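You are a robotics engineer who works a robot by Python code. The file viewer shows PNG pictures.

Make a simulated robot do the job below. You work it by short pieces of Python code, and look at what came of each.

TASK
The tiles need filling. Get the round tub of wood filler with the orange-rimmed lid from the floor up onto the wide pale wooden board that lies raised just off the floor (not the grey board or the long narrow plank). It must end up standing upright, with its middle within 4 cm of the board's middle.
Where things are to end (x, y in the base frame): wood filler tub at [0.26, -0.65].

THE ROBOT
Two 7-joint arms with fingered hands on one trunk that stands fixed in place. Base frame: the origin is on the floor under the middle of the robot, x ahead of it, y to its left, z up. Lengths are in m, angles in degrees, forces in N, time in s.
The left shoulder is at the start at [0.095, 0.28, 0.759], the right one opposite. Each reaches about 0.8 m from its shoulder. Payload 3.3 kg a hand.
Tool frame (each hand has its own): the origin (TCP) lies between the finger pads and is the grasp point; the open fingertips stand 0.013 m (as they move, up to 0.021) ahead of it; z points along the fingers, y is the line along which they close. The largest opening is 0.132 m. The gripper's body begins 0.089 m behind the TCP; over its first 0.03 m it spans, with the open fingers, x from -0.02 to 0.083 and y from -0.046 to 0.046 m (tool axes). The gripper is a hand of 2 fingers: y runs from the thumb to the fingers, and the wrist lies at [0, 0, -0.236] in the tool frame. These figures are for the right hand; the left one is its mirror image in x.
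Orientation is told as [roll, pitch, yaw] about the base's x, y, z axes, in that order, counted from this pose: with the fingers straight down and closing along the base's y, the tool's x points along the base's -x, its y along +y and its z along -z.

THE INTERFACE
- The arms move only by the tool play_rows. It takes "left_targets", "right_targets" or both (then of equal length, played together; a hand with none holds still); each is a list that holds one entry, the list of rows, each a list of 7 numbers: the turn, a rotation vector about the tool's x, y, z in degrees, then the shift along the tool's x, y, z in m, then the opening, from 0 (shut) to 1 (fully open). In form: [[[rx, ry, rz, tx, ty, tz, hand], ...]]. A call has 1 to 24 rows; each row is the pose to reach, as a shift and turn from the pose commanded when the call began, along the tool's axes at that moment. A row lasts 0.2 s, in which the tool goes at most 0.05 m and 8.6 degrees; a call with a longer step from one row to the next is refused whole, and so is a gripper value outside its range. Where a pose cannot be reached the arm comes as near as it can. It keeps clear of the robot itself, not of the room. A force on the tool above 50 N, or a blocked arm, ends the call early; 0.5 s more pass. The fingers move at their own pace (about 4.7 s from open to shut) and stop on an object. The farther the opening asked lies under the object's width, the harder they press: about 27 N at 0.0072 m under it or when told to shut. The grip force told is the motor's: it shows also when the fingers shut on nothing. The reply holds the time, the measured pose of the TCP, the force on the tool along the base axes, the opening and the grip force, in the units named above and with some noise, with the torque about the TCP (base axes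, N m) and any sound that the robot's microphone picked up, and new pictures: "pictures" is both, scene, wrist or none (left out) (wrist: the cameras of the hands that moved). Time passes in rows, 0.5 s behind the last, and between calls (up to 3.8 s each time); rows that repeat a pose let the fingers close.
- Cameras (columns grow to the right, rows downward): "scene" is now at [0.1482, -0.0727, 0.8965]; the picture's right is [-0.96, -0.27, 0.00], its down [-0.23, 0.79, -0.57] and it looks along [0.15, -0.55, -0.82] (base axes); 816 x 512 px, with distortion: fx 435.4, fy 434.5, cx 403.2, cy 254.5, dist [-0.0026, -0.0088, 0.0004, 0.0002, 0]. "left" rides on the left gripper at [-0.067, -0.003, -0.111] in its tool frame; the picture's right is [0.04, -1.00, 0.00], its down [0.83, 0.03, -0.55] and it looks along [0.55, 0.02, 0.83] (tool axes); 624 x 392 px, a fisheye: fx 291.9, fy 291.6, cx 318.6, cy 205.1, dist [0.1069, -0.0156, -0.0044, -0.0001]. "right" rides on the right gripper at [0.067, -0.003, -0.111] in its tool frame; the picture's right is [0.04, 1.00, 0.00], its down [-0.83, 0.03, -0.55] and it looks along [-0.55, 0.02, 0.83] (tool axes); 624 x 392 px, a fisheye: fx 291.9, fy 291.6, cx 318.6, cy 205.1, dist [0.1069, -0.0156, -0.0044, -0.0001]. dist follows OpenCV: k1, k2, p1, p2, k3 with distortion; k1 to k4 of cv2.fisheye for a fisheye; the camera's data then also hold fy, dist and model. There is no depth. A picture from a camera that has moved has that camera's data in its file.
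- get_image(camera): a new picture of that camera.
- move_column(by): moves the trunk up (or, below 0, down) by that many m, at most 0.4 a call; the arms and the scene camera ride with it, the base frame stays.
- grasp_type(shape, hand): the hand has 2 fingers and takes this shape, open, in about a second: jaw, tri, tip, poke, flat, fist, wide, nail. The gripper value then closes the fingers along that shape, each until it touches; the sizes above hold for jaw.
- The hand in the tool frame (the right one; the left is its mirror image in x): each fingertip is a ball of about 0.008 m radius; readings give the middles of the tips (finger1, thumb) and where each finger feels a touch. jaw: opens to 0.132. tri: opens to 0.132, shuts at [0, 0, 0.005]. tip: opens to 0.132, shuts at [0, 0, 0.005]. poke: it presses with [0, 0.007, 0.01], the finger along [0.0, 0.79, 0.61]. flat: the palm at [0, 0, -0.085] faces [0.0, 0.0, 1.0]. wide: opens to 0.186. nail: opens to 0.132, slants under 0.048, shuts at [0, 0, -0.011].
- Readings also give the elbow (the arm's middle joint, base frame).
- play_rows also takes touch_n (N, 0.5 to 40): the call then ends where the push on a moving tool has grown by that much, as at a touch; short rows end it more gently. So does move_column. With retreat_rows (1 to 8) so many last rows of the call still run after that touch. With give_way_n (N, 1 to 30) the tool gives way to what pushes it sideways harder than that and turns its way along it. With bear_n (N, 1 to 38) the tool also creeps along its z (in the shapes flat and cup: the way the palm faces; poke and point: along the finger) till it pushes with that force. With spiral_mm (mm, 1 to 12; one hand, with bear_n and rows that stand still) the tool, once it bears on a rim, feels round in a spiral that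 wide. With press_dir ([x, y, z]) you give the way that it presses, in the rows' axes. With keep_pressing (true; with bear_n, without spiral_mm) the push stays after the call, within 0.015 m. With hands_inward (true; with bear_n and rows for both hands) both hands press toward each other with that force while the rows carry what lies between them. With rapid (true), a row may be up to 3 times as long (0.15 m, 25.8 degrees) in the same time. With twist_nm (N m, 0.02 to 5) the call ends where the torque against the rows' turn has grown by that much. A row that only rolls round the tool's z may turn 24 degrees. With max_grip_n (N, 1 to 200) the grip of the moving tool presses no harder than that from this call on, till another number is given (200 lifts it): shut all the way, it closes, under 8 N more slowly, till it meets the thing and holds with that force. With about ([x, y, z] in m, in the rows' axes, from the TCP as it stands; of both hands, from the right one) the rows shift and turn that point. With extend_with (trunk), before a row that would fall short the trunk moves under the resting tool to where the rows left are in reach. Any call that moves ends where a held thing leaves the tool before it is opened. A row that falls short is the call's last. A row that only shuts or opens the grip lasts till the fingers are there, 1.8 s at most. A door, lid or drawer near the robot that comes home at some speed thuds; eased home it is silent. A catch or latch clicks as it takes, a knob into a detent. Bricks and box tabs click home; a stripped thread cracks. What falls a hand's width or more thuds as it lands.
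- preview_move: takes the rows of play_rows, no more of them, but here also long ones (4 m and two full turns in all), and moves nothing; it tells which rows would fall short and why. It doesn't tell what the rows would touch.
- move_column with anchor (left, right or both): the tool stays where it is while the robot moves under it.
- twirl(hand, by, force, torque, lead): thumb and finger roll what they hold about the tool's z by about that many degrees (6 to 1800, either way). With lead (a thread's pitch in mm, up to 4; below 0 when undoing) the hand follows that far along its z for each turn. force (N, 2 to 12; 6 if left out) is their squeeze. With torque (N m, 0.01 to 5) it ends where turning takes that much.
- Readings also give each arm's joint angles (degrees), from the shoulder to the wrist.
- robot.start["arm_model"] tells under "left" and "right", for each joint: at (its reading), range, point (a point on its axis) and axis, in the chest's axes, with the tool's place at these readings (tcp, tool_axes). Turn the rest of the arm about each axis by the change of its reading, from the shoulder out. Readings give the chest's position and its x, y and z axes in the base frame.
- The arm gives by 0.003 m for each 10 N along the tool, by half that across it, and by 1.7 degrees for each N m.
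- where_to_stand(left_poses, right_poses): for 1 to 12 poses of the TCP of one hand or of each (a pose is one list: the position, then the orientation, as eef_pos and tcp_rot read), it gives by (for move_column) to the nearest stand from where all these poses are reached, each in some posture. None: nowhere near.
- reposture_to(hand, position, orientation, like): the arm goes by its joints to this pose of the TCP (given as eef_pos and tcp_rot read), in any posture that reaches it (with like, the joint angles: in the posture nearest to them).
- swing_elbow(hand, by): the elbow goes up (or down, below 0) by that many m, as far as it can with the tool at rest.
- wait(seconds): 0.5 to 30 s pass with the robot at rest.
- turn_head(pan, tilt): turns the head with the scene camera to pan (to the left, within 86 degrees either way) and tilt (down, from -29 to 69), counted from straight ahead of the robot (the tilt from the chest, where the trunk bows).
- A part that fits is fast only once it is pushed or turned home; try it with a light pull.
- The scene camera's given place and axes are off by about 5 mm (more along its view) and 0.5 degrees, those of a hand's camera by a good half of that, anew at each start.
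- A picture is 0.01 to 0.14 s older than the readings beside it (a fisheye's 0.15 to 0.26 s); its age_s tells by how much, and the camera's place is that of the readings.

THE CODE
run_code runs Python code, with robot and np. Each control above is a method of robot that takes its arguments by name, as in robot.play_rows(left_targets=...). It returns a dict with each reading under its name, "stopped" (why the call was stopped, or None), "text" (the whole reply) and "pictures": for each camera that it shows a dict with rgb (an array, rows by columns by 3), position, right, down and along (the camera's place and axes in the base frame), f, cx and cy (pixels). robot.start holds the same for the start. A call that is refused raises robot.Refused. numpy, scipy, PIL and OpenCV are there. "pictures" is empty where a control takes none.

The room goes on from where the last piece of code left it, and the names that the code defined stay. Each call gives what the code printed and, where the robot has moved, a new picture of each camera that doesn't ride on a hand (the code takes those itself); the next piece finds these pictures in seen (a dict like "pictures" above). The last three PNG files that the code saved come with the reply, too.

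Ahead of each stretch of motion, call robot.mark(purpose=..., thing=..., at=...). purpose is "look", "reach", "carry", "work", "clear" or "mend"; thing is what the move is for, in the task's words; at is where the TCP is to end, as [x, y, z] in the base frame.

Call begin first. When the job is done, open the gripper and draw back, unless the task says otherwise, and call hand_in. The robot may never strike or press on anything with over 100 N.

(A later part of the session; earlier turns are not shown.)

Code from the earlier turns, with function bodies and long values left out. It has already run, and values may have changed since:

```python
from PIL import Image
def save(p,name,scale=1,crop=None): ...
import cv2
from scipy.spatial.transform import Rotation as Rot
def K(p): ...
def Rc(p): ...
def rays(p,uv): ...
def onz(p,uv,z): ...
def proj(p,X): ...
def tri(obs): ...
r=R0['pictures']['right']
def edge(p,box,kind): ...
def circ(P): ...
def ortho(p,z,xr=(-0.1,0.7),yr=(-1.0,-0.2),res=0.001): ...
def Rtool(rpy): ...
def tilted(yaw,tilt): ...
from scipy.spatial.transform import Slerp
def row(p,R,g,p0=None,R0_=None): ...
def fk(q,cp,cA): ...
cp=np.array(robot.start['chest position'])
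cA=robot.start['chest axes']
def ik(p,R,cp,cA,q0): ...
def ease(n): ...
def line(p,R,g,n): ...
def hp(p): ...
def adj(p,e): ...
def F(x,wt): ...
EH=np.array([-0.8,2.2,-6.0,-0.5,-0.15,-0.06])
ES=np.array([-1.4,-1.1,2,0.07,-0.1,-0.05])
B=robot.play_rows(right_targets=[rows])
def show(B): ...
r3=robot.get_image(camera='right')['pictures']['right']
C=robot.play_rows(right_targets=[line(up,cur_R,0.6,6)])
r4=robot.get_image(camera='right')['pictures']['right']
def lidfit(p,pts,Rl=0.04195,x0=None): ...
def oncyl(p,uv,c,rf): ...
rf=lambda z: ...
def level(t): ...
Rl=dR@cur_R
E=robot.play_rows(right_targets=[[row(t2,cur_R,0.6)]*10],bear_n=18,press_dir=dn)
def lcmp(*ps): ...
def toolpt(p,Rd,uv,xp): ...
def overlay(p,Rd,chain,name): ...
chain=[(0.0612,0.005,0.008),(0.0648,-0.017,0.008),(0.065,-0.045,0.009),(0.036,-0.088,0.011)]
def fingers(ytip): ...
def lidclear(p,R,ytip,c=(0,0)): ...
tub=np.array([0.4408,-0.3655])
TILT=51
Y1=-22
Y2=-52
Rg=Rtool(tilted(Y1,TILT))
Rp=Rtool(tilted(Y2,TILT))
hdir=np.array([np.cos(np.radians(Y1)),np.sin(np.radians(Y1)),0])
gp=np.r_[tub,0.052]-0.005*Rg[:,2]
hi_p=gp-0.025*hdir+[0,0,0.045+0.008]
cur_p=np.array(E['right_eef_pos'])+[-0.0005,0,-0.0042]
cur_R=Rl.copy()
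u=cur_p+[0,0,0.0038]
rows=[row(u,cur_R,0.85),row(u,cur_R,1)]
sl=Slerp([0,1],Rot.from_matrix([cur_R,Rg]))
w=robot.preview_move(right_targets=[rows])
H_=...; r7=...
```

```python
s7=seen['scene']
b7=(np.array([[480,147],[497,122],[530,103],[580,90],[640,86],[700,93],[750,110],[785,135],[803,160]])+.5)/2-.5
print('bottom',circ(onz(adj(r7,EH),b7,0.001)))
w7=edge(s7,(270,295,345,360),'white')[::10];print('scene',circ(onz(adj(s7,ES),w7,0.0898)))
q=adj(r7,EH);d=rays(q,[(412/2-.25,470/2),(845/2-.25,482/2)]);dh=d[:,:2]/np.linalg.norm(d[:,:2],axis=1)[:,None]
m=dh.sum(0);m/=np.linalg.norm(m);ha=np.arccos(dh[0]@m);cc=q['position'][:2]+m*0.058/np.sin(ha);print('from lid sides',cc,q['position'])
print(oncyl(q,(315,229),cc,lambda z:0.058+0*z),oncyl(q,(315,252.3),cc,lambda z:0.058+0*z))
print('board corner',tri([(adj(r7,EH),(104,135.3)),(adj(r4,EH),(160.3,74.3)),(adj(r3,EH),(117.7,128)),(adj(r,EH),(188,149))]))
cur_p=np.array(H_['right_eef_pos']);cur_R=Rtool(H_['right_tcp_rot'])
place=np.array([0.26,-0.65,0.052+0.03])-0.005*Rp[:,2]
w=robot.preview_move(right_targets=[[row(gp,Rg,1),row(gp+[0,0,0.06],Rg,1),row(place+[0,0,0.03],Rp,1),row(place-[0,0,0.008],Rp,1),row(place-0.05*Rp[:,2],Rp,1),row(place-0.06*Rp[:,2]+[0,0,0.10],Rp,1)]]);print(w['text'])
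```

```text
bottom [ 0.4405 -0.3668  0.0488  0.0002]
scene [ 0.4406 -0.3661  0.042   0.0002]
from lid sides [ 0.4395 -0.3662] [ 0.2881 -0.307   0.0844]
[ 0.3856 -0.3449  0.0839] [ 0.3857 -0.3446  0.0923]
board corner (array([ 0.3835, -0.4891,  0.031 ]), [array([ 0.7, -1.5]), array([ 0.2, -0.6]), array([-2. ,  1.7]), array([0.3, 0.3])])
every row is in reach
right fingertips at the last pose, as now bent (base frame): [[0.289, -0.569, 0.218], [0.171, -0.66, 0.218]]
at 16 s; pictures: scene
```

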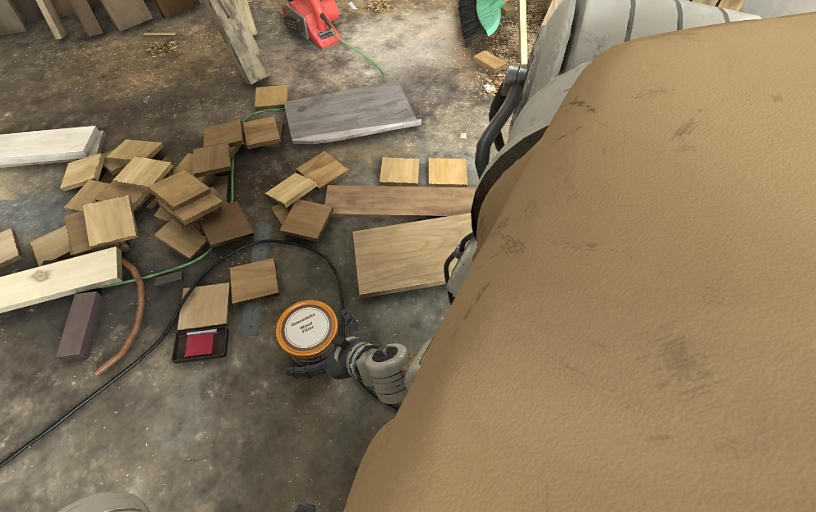

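```python
tub=np.array([0.4403,-0.3664]);ZT=0.054
gp=np.r_[tub,ZT]-0.0045*Rg[:,2]+0.001*Rg[:,1]
robot.mark(purpose='reach',thing='wood filler tub',at=[float(v) for v in gp])
I=robot.play_rows(right_targets=[line(gp,Rg,1,4)+[row(gp,Rg,0.6)]]);cur_p=gp.copy();cur_R=Rg.copy()
print(gp);show(I)
RI=Rtool(I['right_tcp_rot']);print('touch, base frame',np.array(I['right_eef_pos'])+np.array(I['right_touch'])@RI.T)
r8=robot.get_image(camera='right')['pictures']['right'];save(r8,'r8.png',2)
```

```text
[ 0.4374 -0.3642  0.0568]
None 
time_s: 18.2
right_eef_pos: [0.4381, -0.3645, 0.0562]
right_tcp_rot: [0.2, -51.3, -22.3]
right_ft_force: [-0.5, 0.3, -0.1]
right_moment: [0.08, -0.02, -0.02]
right_opening: 0.0977
right_grasp_force: 27.5
right_shape: jaw
right_fingertips: [[0.0003, 0.0558, 0.0057], [0.0007, -0.0592, 0.0049]]
right_touch: [[0.0001, 0.0513, 0.0052], [0.0005, -0.0539, 0.0018]]
right_joint angles: [32.3, 17.6, -73.4, 39.1, 43.6, -22.6, -12.7]
right_elbow: [0.1518, -0.3416, 0.429]
right joints allow a turn about the tool's z of: [240.0, -230.0]
chest position: [0.092, -0.0007, 0.719]
touch, base frame [[ 0.4611 -0.3185  0.053 ]
 [ 0.4188 -0.4148  0.0546]]
at 18 s; pictures: scene, r8.png
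```

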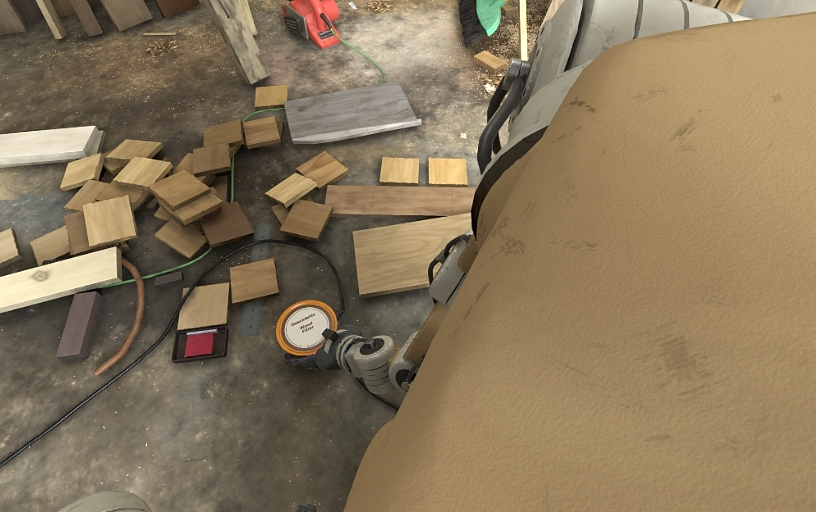

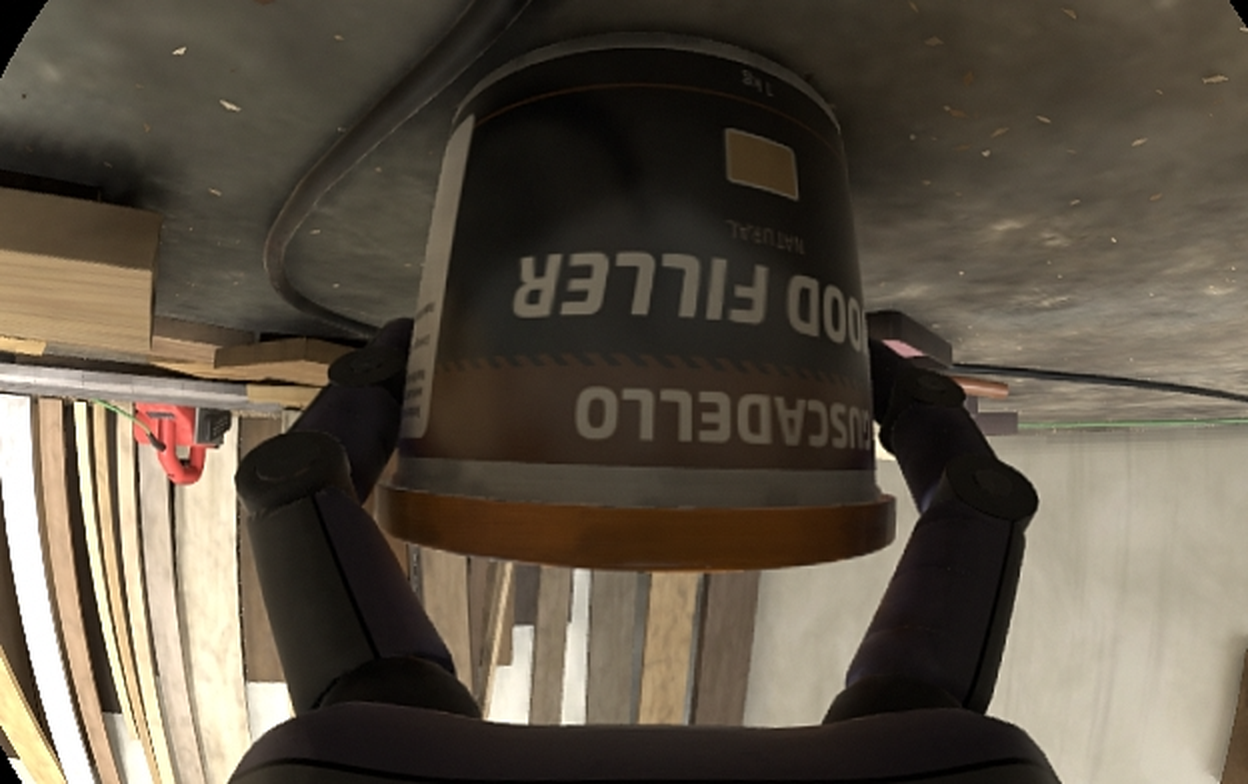

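```python
dY=Rp@Rg.T
place=np.array([0.26,-0.65,0.031])+dY@(gp-np.r_[tub,0])
robot.mark(purpose='carry',thing='wood filler tub',at=[float(v) for v in place])
up=gp+[-0.006,-0.01,0.065]
J=robot.play_rows(right_targets=[line(up,Rg,0.6,7)]);cur_p=up.copy()
print(up);show(J)
r9=robot.get_image(camera='right')['pictures']['right'];save(r9,'r9.png',2)
```

```text
[ 0.4314 -0.3742  0.1218]
None 
time_s: 19.9
right_eef_pos: [0.4307, -0.3744, 0.1223]
right_tcp_rot: [0.3, -51.1, -22.3]
right_ft_force: [0.1, 0.4, -9.8]
right_moment: [0.01, 0.01, 0.0]
right_opening: 0.0969
right_grasp_force: 26.8
right_shape: jaw
right_fingertips: [[0.0003, 0.0558, 0.0057], [0.0007, -0.0592, 0.0049]]
right_touch: [[-0.0001, 0.0516, 0.0051], [0.0001, -0.0541, 0.0021]]
right_joint angles: [28.6, 33.6, -73.4, 73.6, 51.0, -36.7, -26.4]
right_elbow: [0.1316, -0.4209, 0.4552]
right joints allow a turn about the tool's z of: [250.0, -210.0]
chest position: [0.0925, -0.0018, 0.7201]
at 20 s; pictures: scene, r9.png
```

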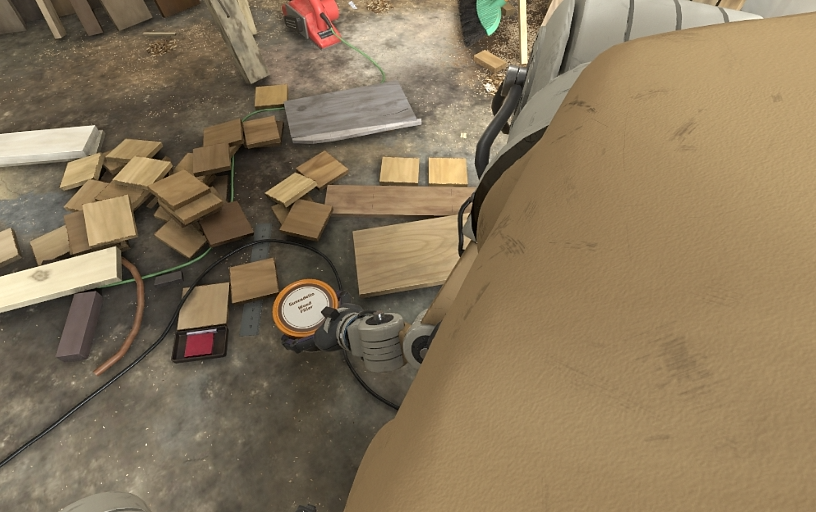

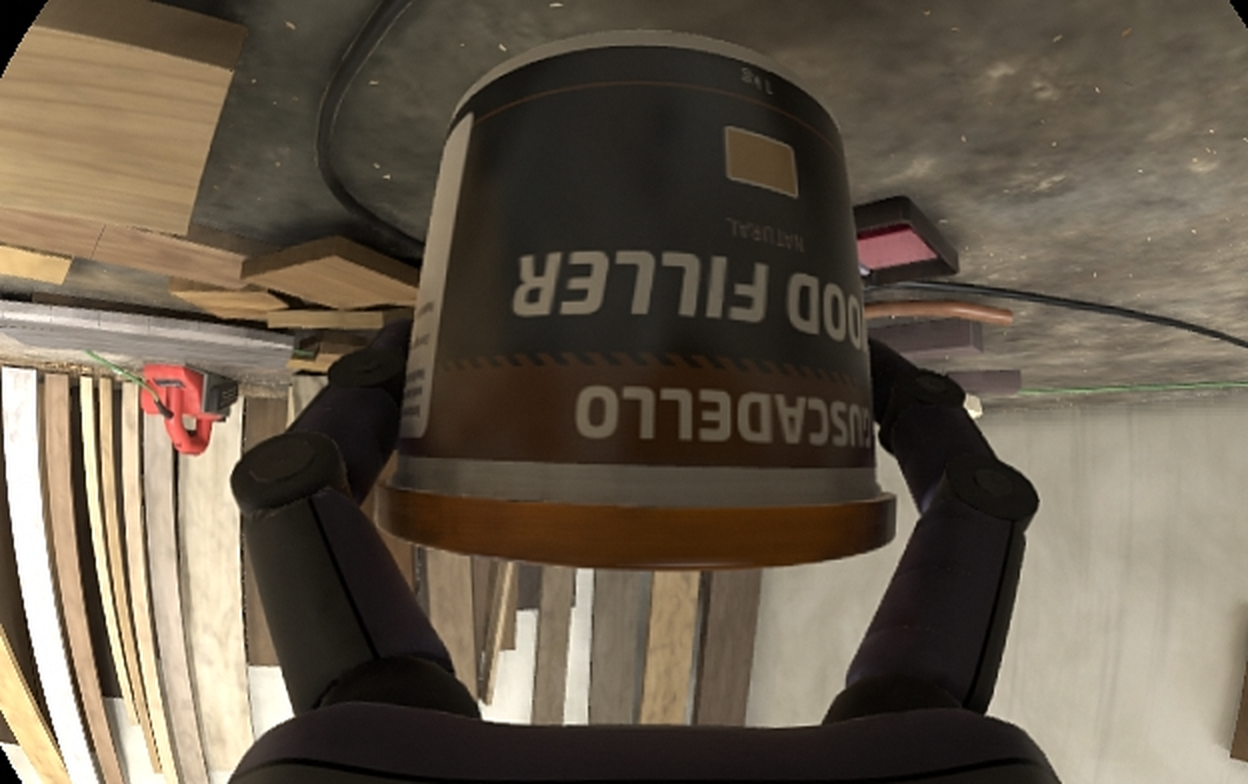

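```python
robot.mark(purpose='carry',thing='wood filler tub',at=[float(v) for v in place])
over=place+[0,0,0.012]
sl=Slerp([0,1],Rot.from_matrix([Rg,Rp]));rows=[];n=16
for i,a in enumerate(ease(n)):
    t=(i+1)/n;p=cur_p+(over-cur_p)*a
    b=np.clip((t-0.6)/0.4,0,1);p[2]=cur_p[2]+(over[2]-cur_p[2])*(0.5-0.5*np.cos(np.pi*b))
    rows.append(row(p,sl(min(a,1)).as_matrix(),0.6))
w=robot.preview_move(right_targets=[rows]);print(w['text'])
if 'every row is in reach' in w['text']:
    K1=robot.play_rows(right_targets=[rows]);cur_p=over.copy();cur_R=Rp.copy();print(over);show(K1)
    if K1['stopped'] is None and K1['right_ft_force'][2]<-8:
        K2=robot.play_rows(right_targets=[[row(over-[0,0,0.003*(i+1)],Rp,0.6) for i in range(7)]],touch_n=6);show(K2)
    r10=robot.get_image(camera='right')['pictures']['right'];save(r10,'r10.png',2)
```

```text
every row is in reach
right fingertips at the last pose, as now bent (base frame): [[0.304, -0.617, 0.094], [0.214, -0.687, 0.094]]
[ 0.2586 -0.6466  0.0998]
None 
time_s: 23.6
right_eef_pos: [0.2593, -0.6478, 0.0964]
right_tcp_rot: [0.4, -51.0, -52.3]
right_ft_force: [-0.6, 0.6, -10.2]
right_moment: [0.03, -0.04, 0.01]
right_opening: 0.0969
right_grasp_force: 26.8
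right_shape: jaw
right_fingertips: [[0.0003, 0.0558, 0.0057], [0.0007, -0.0592, 0.0049]]
right_touch: [[-0.0009, 0.051, 0.0047], [0.0004, -0.0535, 0.0024]]
right_joint angles: [10.9, 44.4, -57.4, 51.2, 40.0, -26.5, 15.4]
right_elbow: [0.0675, -0.4677, 0.4919]
right joints allow a turn about the tool's z of: [330.0, -250.0]
chest position: [0.0926, -0.0022, 0.7198]
stopped in row 5 (right hand): the force on the tool changed by as much as was asked; the commanded pose now lies on the row's line, as far along as the tool got 
time_s: 25.2
right_eef_pos: [0.2577, -0.6456, 0.0878]
right_tcp_rot: [0.4, -50.9, -52.3]
right_ft_force: [-1.1, 0.9, -7.7]
right_moment: [0.03, -0.01, 0.02]
right_opening: 0.0966
right_grasp_force: 26.3
right_shape: jaw
right_fingertips: [[0.0003, 0.0558, 0.0057], [0.0007, -0.0592, 0.0049]]
right_touch: [[-0.0008, 0.0501, 0.0036], [-0.0001, -0.0537, 0.002]]
right_joint angles: [12.1, 42.0, -57.4, 46.7, 39.5, -24.4, 16.0]
right_elbow: [0.0724, -0.4569, 0.4878]
right joints allow a turn about the tool's z of: [330.0, -260.0]
chest position: [0.0925, -0.0019, 0.7198]
stopped in row 5 (right hand): the force on the tool changed by as much as was asked; the commanded pose now lies on the row's line, as far along as the tool got
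at 25 s; pictures: scene, r10.png
```

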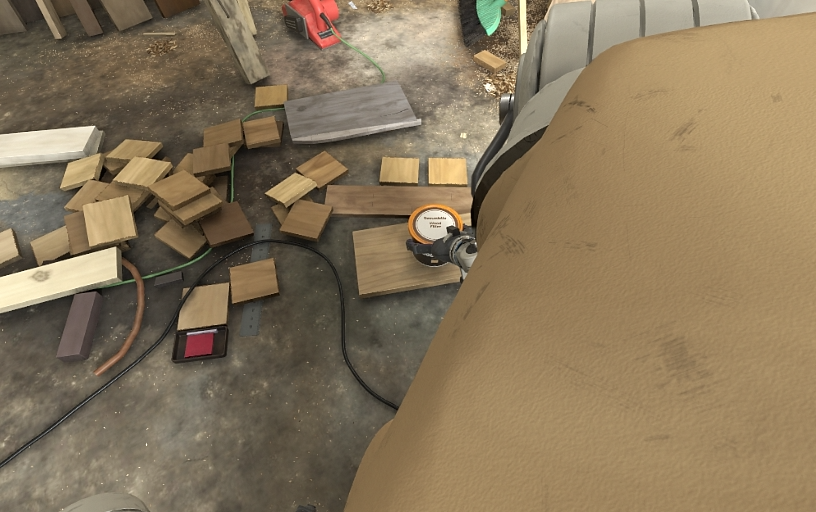

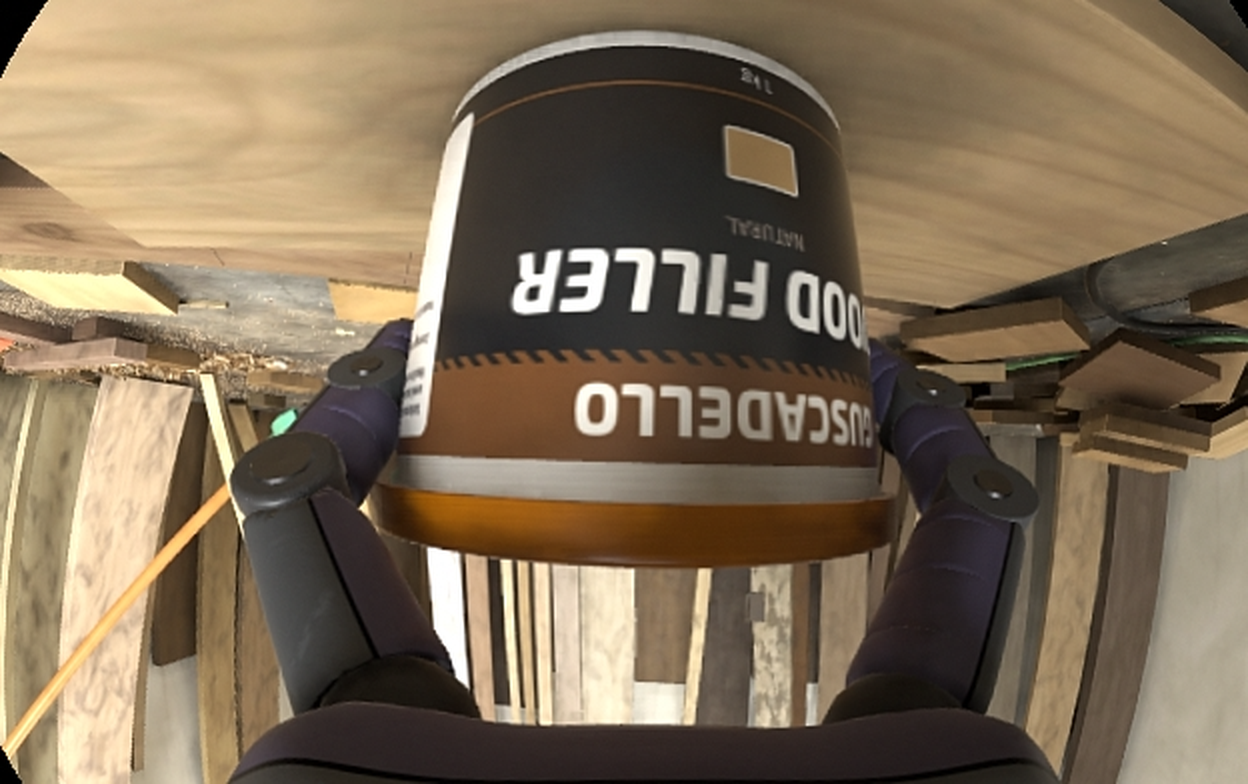

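```python
cur_p=np.array(K2['right_eef_pos']);cur_R=Rp.copy()
RK=Rtool(K2['right_tcp_rot']);cen=(cur_p+np.array(K2['right_touch'])@RK.T).mean(0);print('tub centre',cen)
h2=np.array([np.cos(np.radians(Y2)),np.sin(np.radians(Y2)),0])
dn_p=cur_p-[0,0,0.002]
end=dn_p-0.11*h2+[0,0,0.10]
rows=[row(dn_p,Rp,0.6),row(dn_p,Rp,1)]
for a in ease(8):
    p=dn_p-0.11*h2*a+np.array([0,0,0.10])*(0.25*a+0.75*a*a);rows.append(row(p,Rp,1));print(round(1000*lidclear(p-[0,0,0.031],Rp,0.074,cen[:2]),1),end=' ')
w=robot.preview_move(right_targets=[rows]);print(w['text'])
if 'every row is in reach' in w['text']:
    robot.mark(purpose='clear',thing='wood filler tub',at=[float(v) for v in end])
    N=robot.play_rows(right_targets=[rows]);show(N)
    r11=robot.get_image(camera='right')['pictures']['right'];save(r11,'r11.png',2)
```

```text
tub centre [ 0.2578 -0.6486  0.0864]
2.8 8.5 15.7 23.9 40.0 62.0 79.9 86.8 every row is in reach
right fingertips at the last pose, as now bent (base frame): [[0.237, -0.531, 0.183], [0.146, -0.6, 0.183]]
None 
time_s: 28.5
right_eef_pos: [0.1909, -0.5596, 0.1873]
right_tcp_rot: [0.2, -50.9, -52.2]
right_ft_force: [0.4, -0.2, 0.7]
right_moment: [-0.03, -0.03, 0.0]
right_opening: 0.132
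right_grasp_force: 0.1
right_shape: jaw
right_fingertips: [[-0.0006, 0.0743, 0.0046], [0.0, -0.0754, 0.0051]]
right_joint angles: [-7.1, 52.8, -62.4, 92.6, 76.2, -41.5, -13.0]
right_elbow: [0.0152, -0.4958, 0.5372]
right joints allow a turn about the tool's z of: [230.0, -160.0]
chest position: [0.0915, -0.0014, 0.7215]
at 28 s; pictures: scene, r11.png
```

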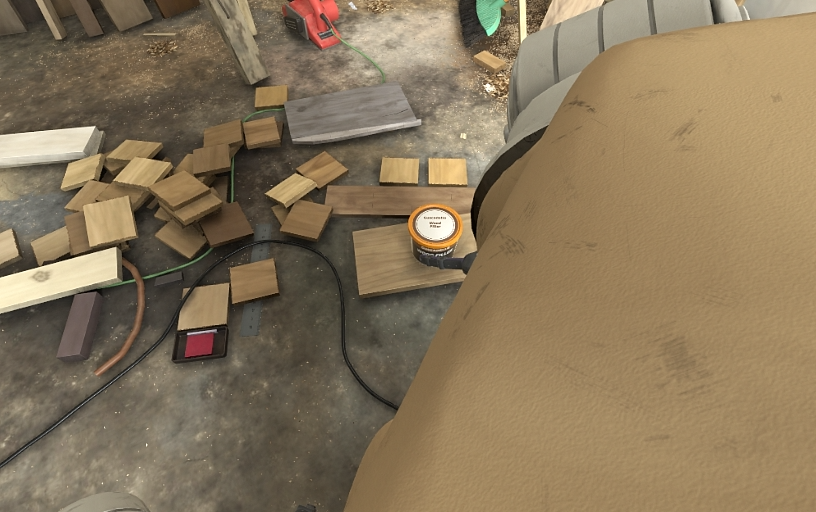

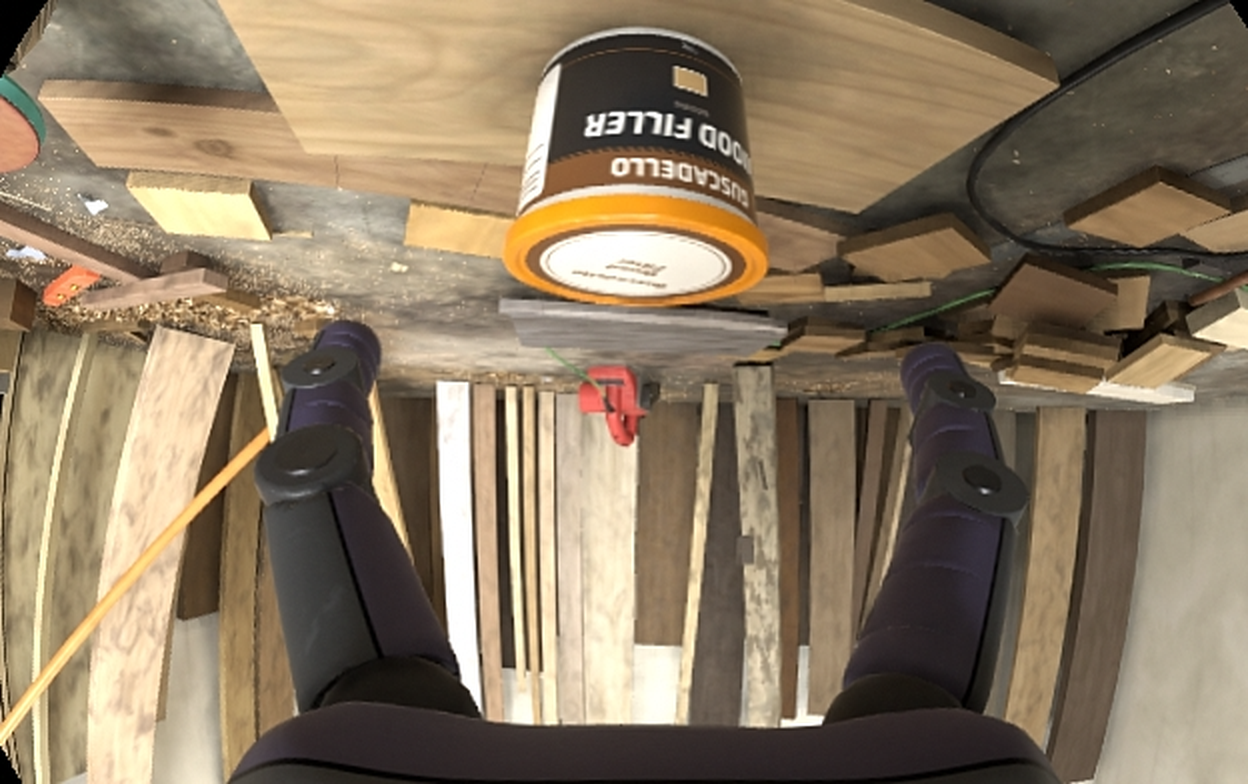

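```python
q=adj(r11,EH)
cs=onz(q,np.array([[1057,84],[858,213],[305,153]])/2-.25,0.031);print('corners',cs,'middle',(cs[0]+cs[2])/2)
bb=np.array([[545,67],[565,46],[600,32],[640,27],[685,33],[720,50],[740,76]])/2-.25
print('tub bottom',circ(onz(q,bb,0.032)))
w11=edge(r11,(262,112,375,150),'white')[::10];print('lid',lidfit(q,w11,x0=np.array([0.26,-0.65,0.121])))
s11=seen['scene'];ws11=edge(s11,(405,200,468,250),'white')[::10];print('scene',circ(onz(adj(s11,ES),ws11,0.121)))
save(r11,'b.png',6,(235,0,400,165));save(s11,'a.png',5,(320,150,500,310))
```

```text
corners [[ 0.378  -0.4917  0.031 ]
 [ 0.4534 -0.6478  0.031 ]
 [ 0.1308 -0.8148  0.031 ]] middle [ 0.2544 -0.6533  0.031 ]
tub bottom [ 0.2588 -0.6499  0.0487  0.0003]
lid (array([ 0.2592, -0.6512,  0.1212]), array([0.106 , 0.3847]), np.float64(0.35162714804419176))
scene [ 0.2608 -0.6514  0.0417  0.0007]
at 28 s; pictures: b.png, a.png
```

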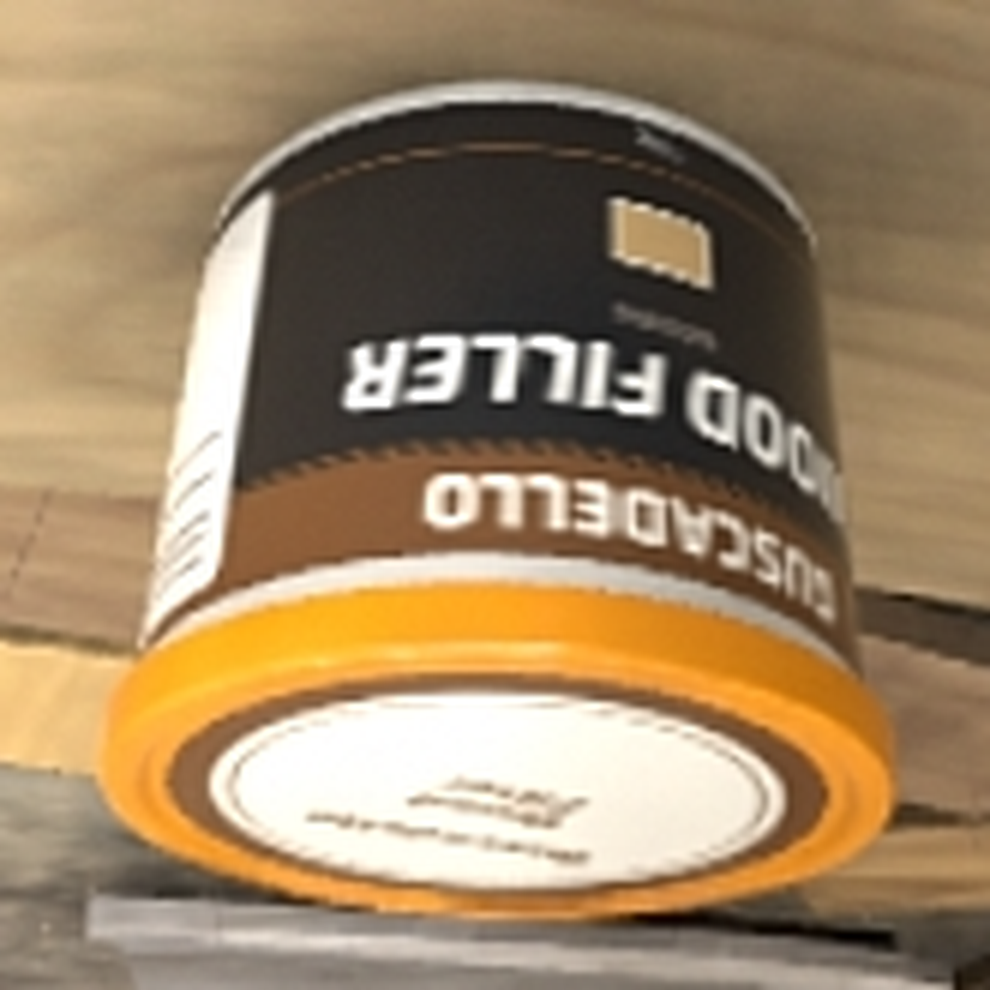

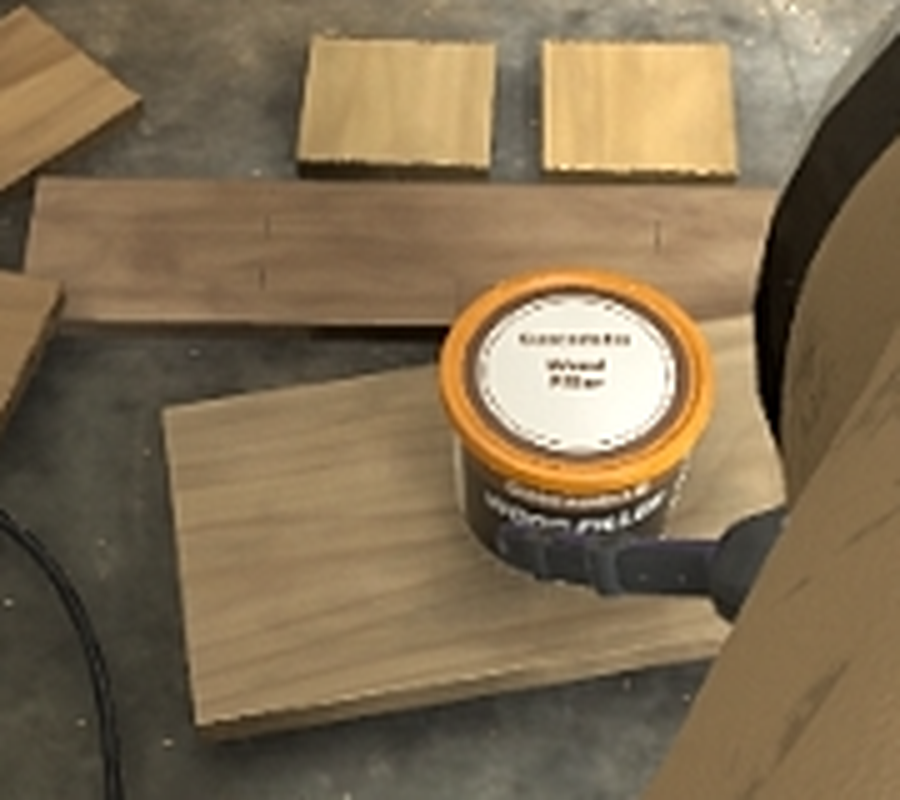

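Request:
hand_in()

```text
Handed in.
```

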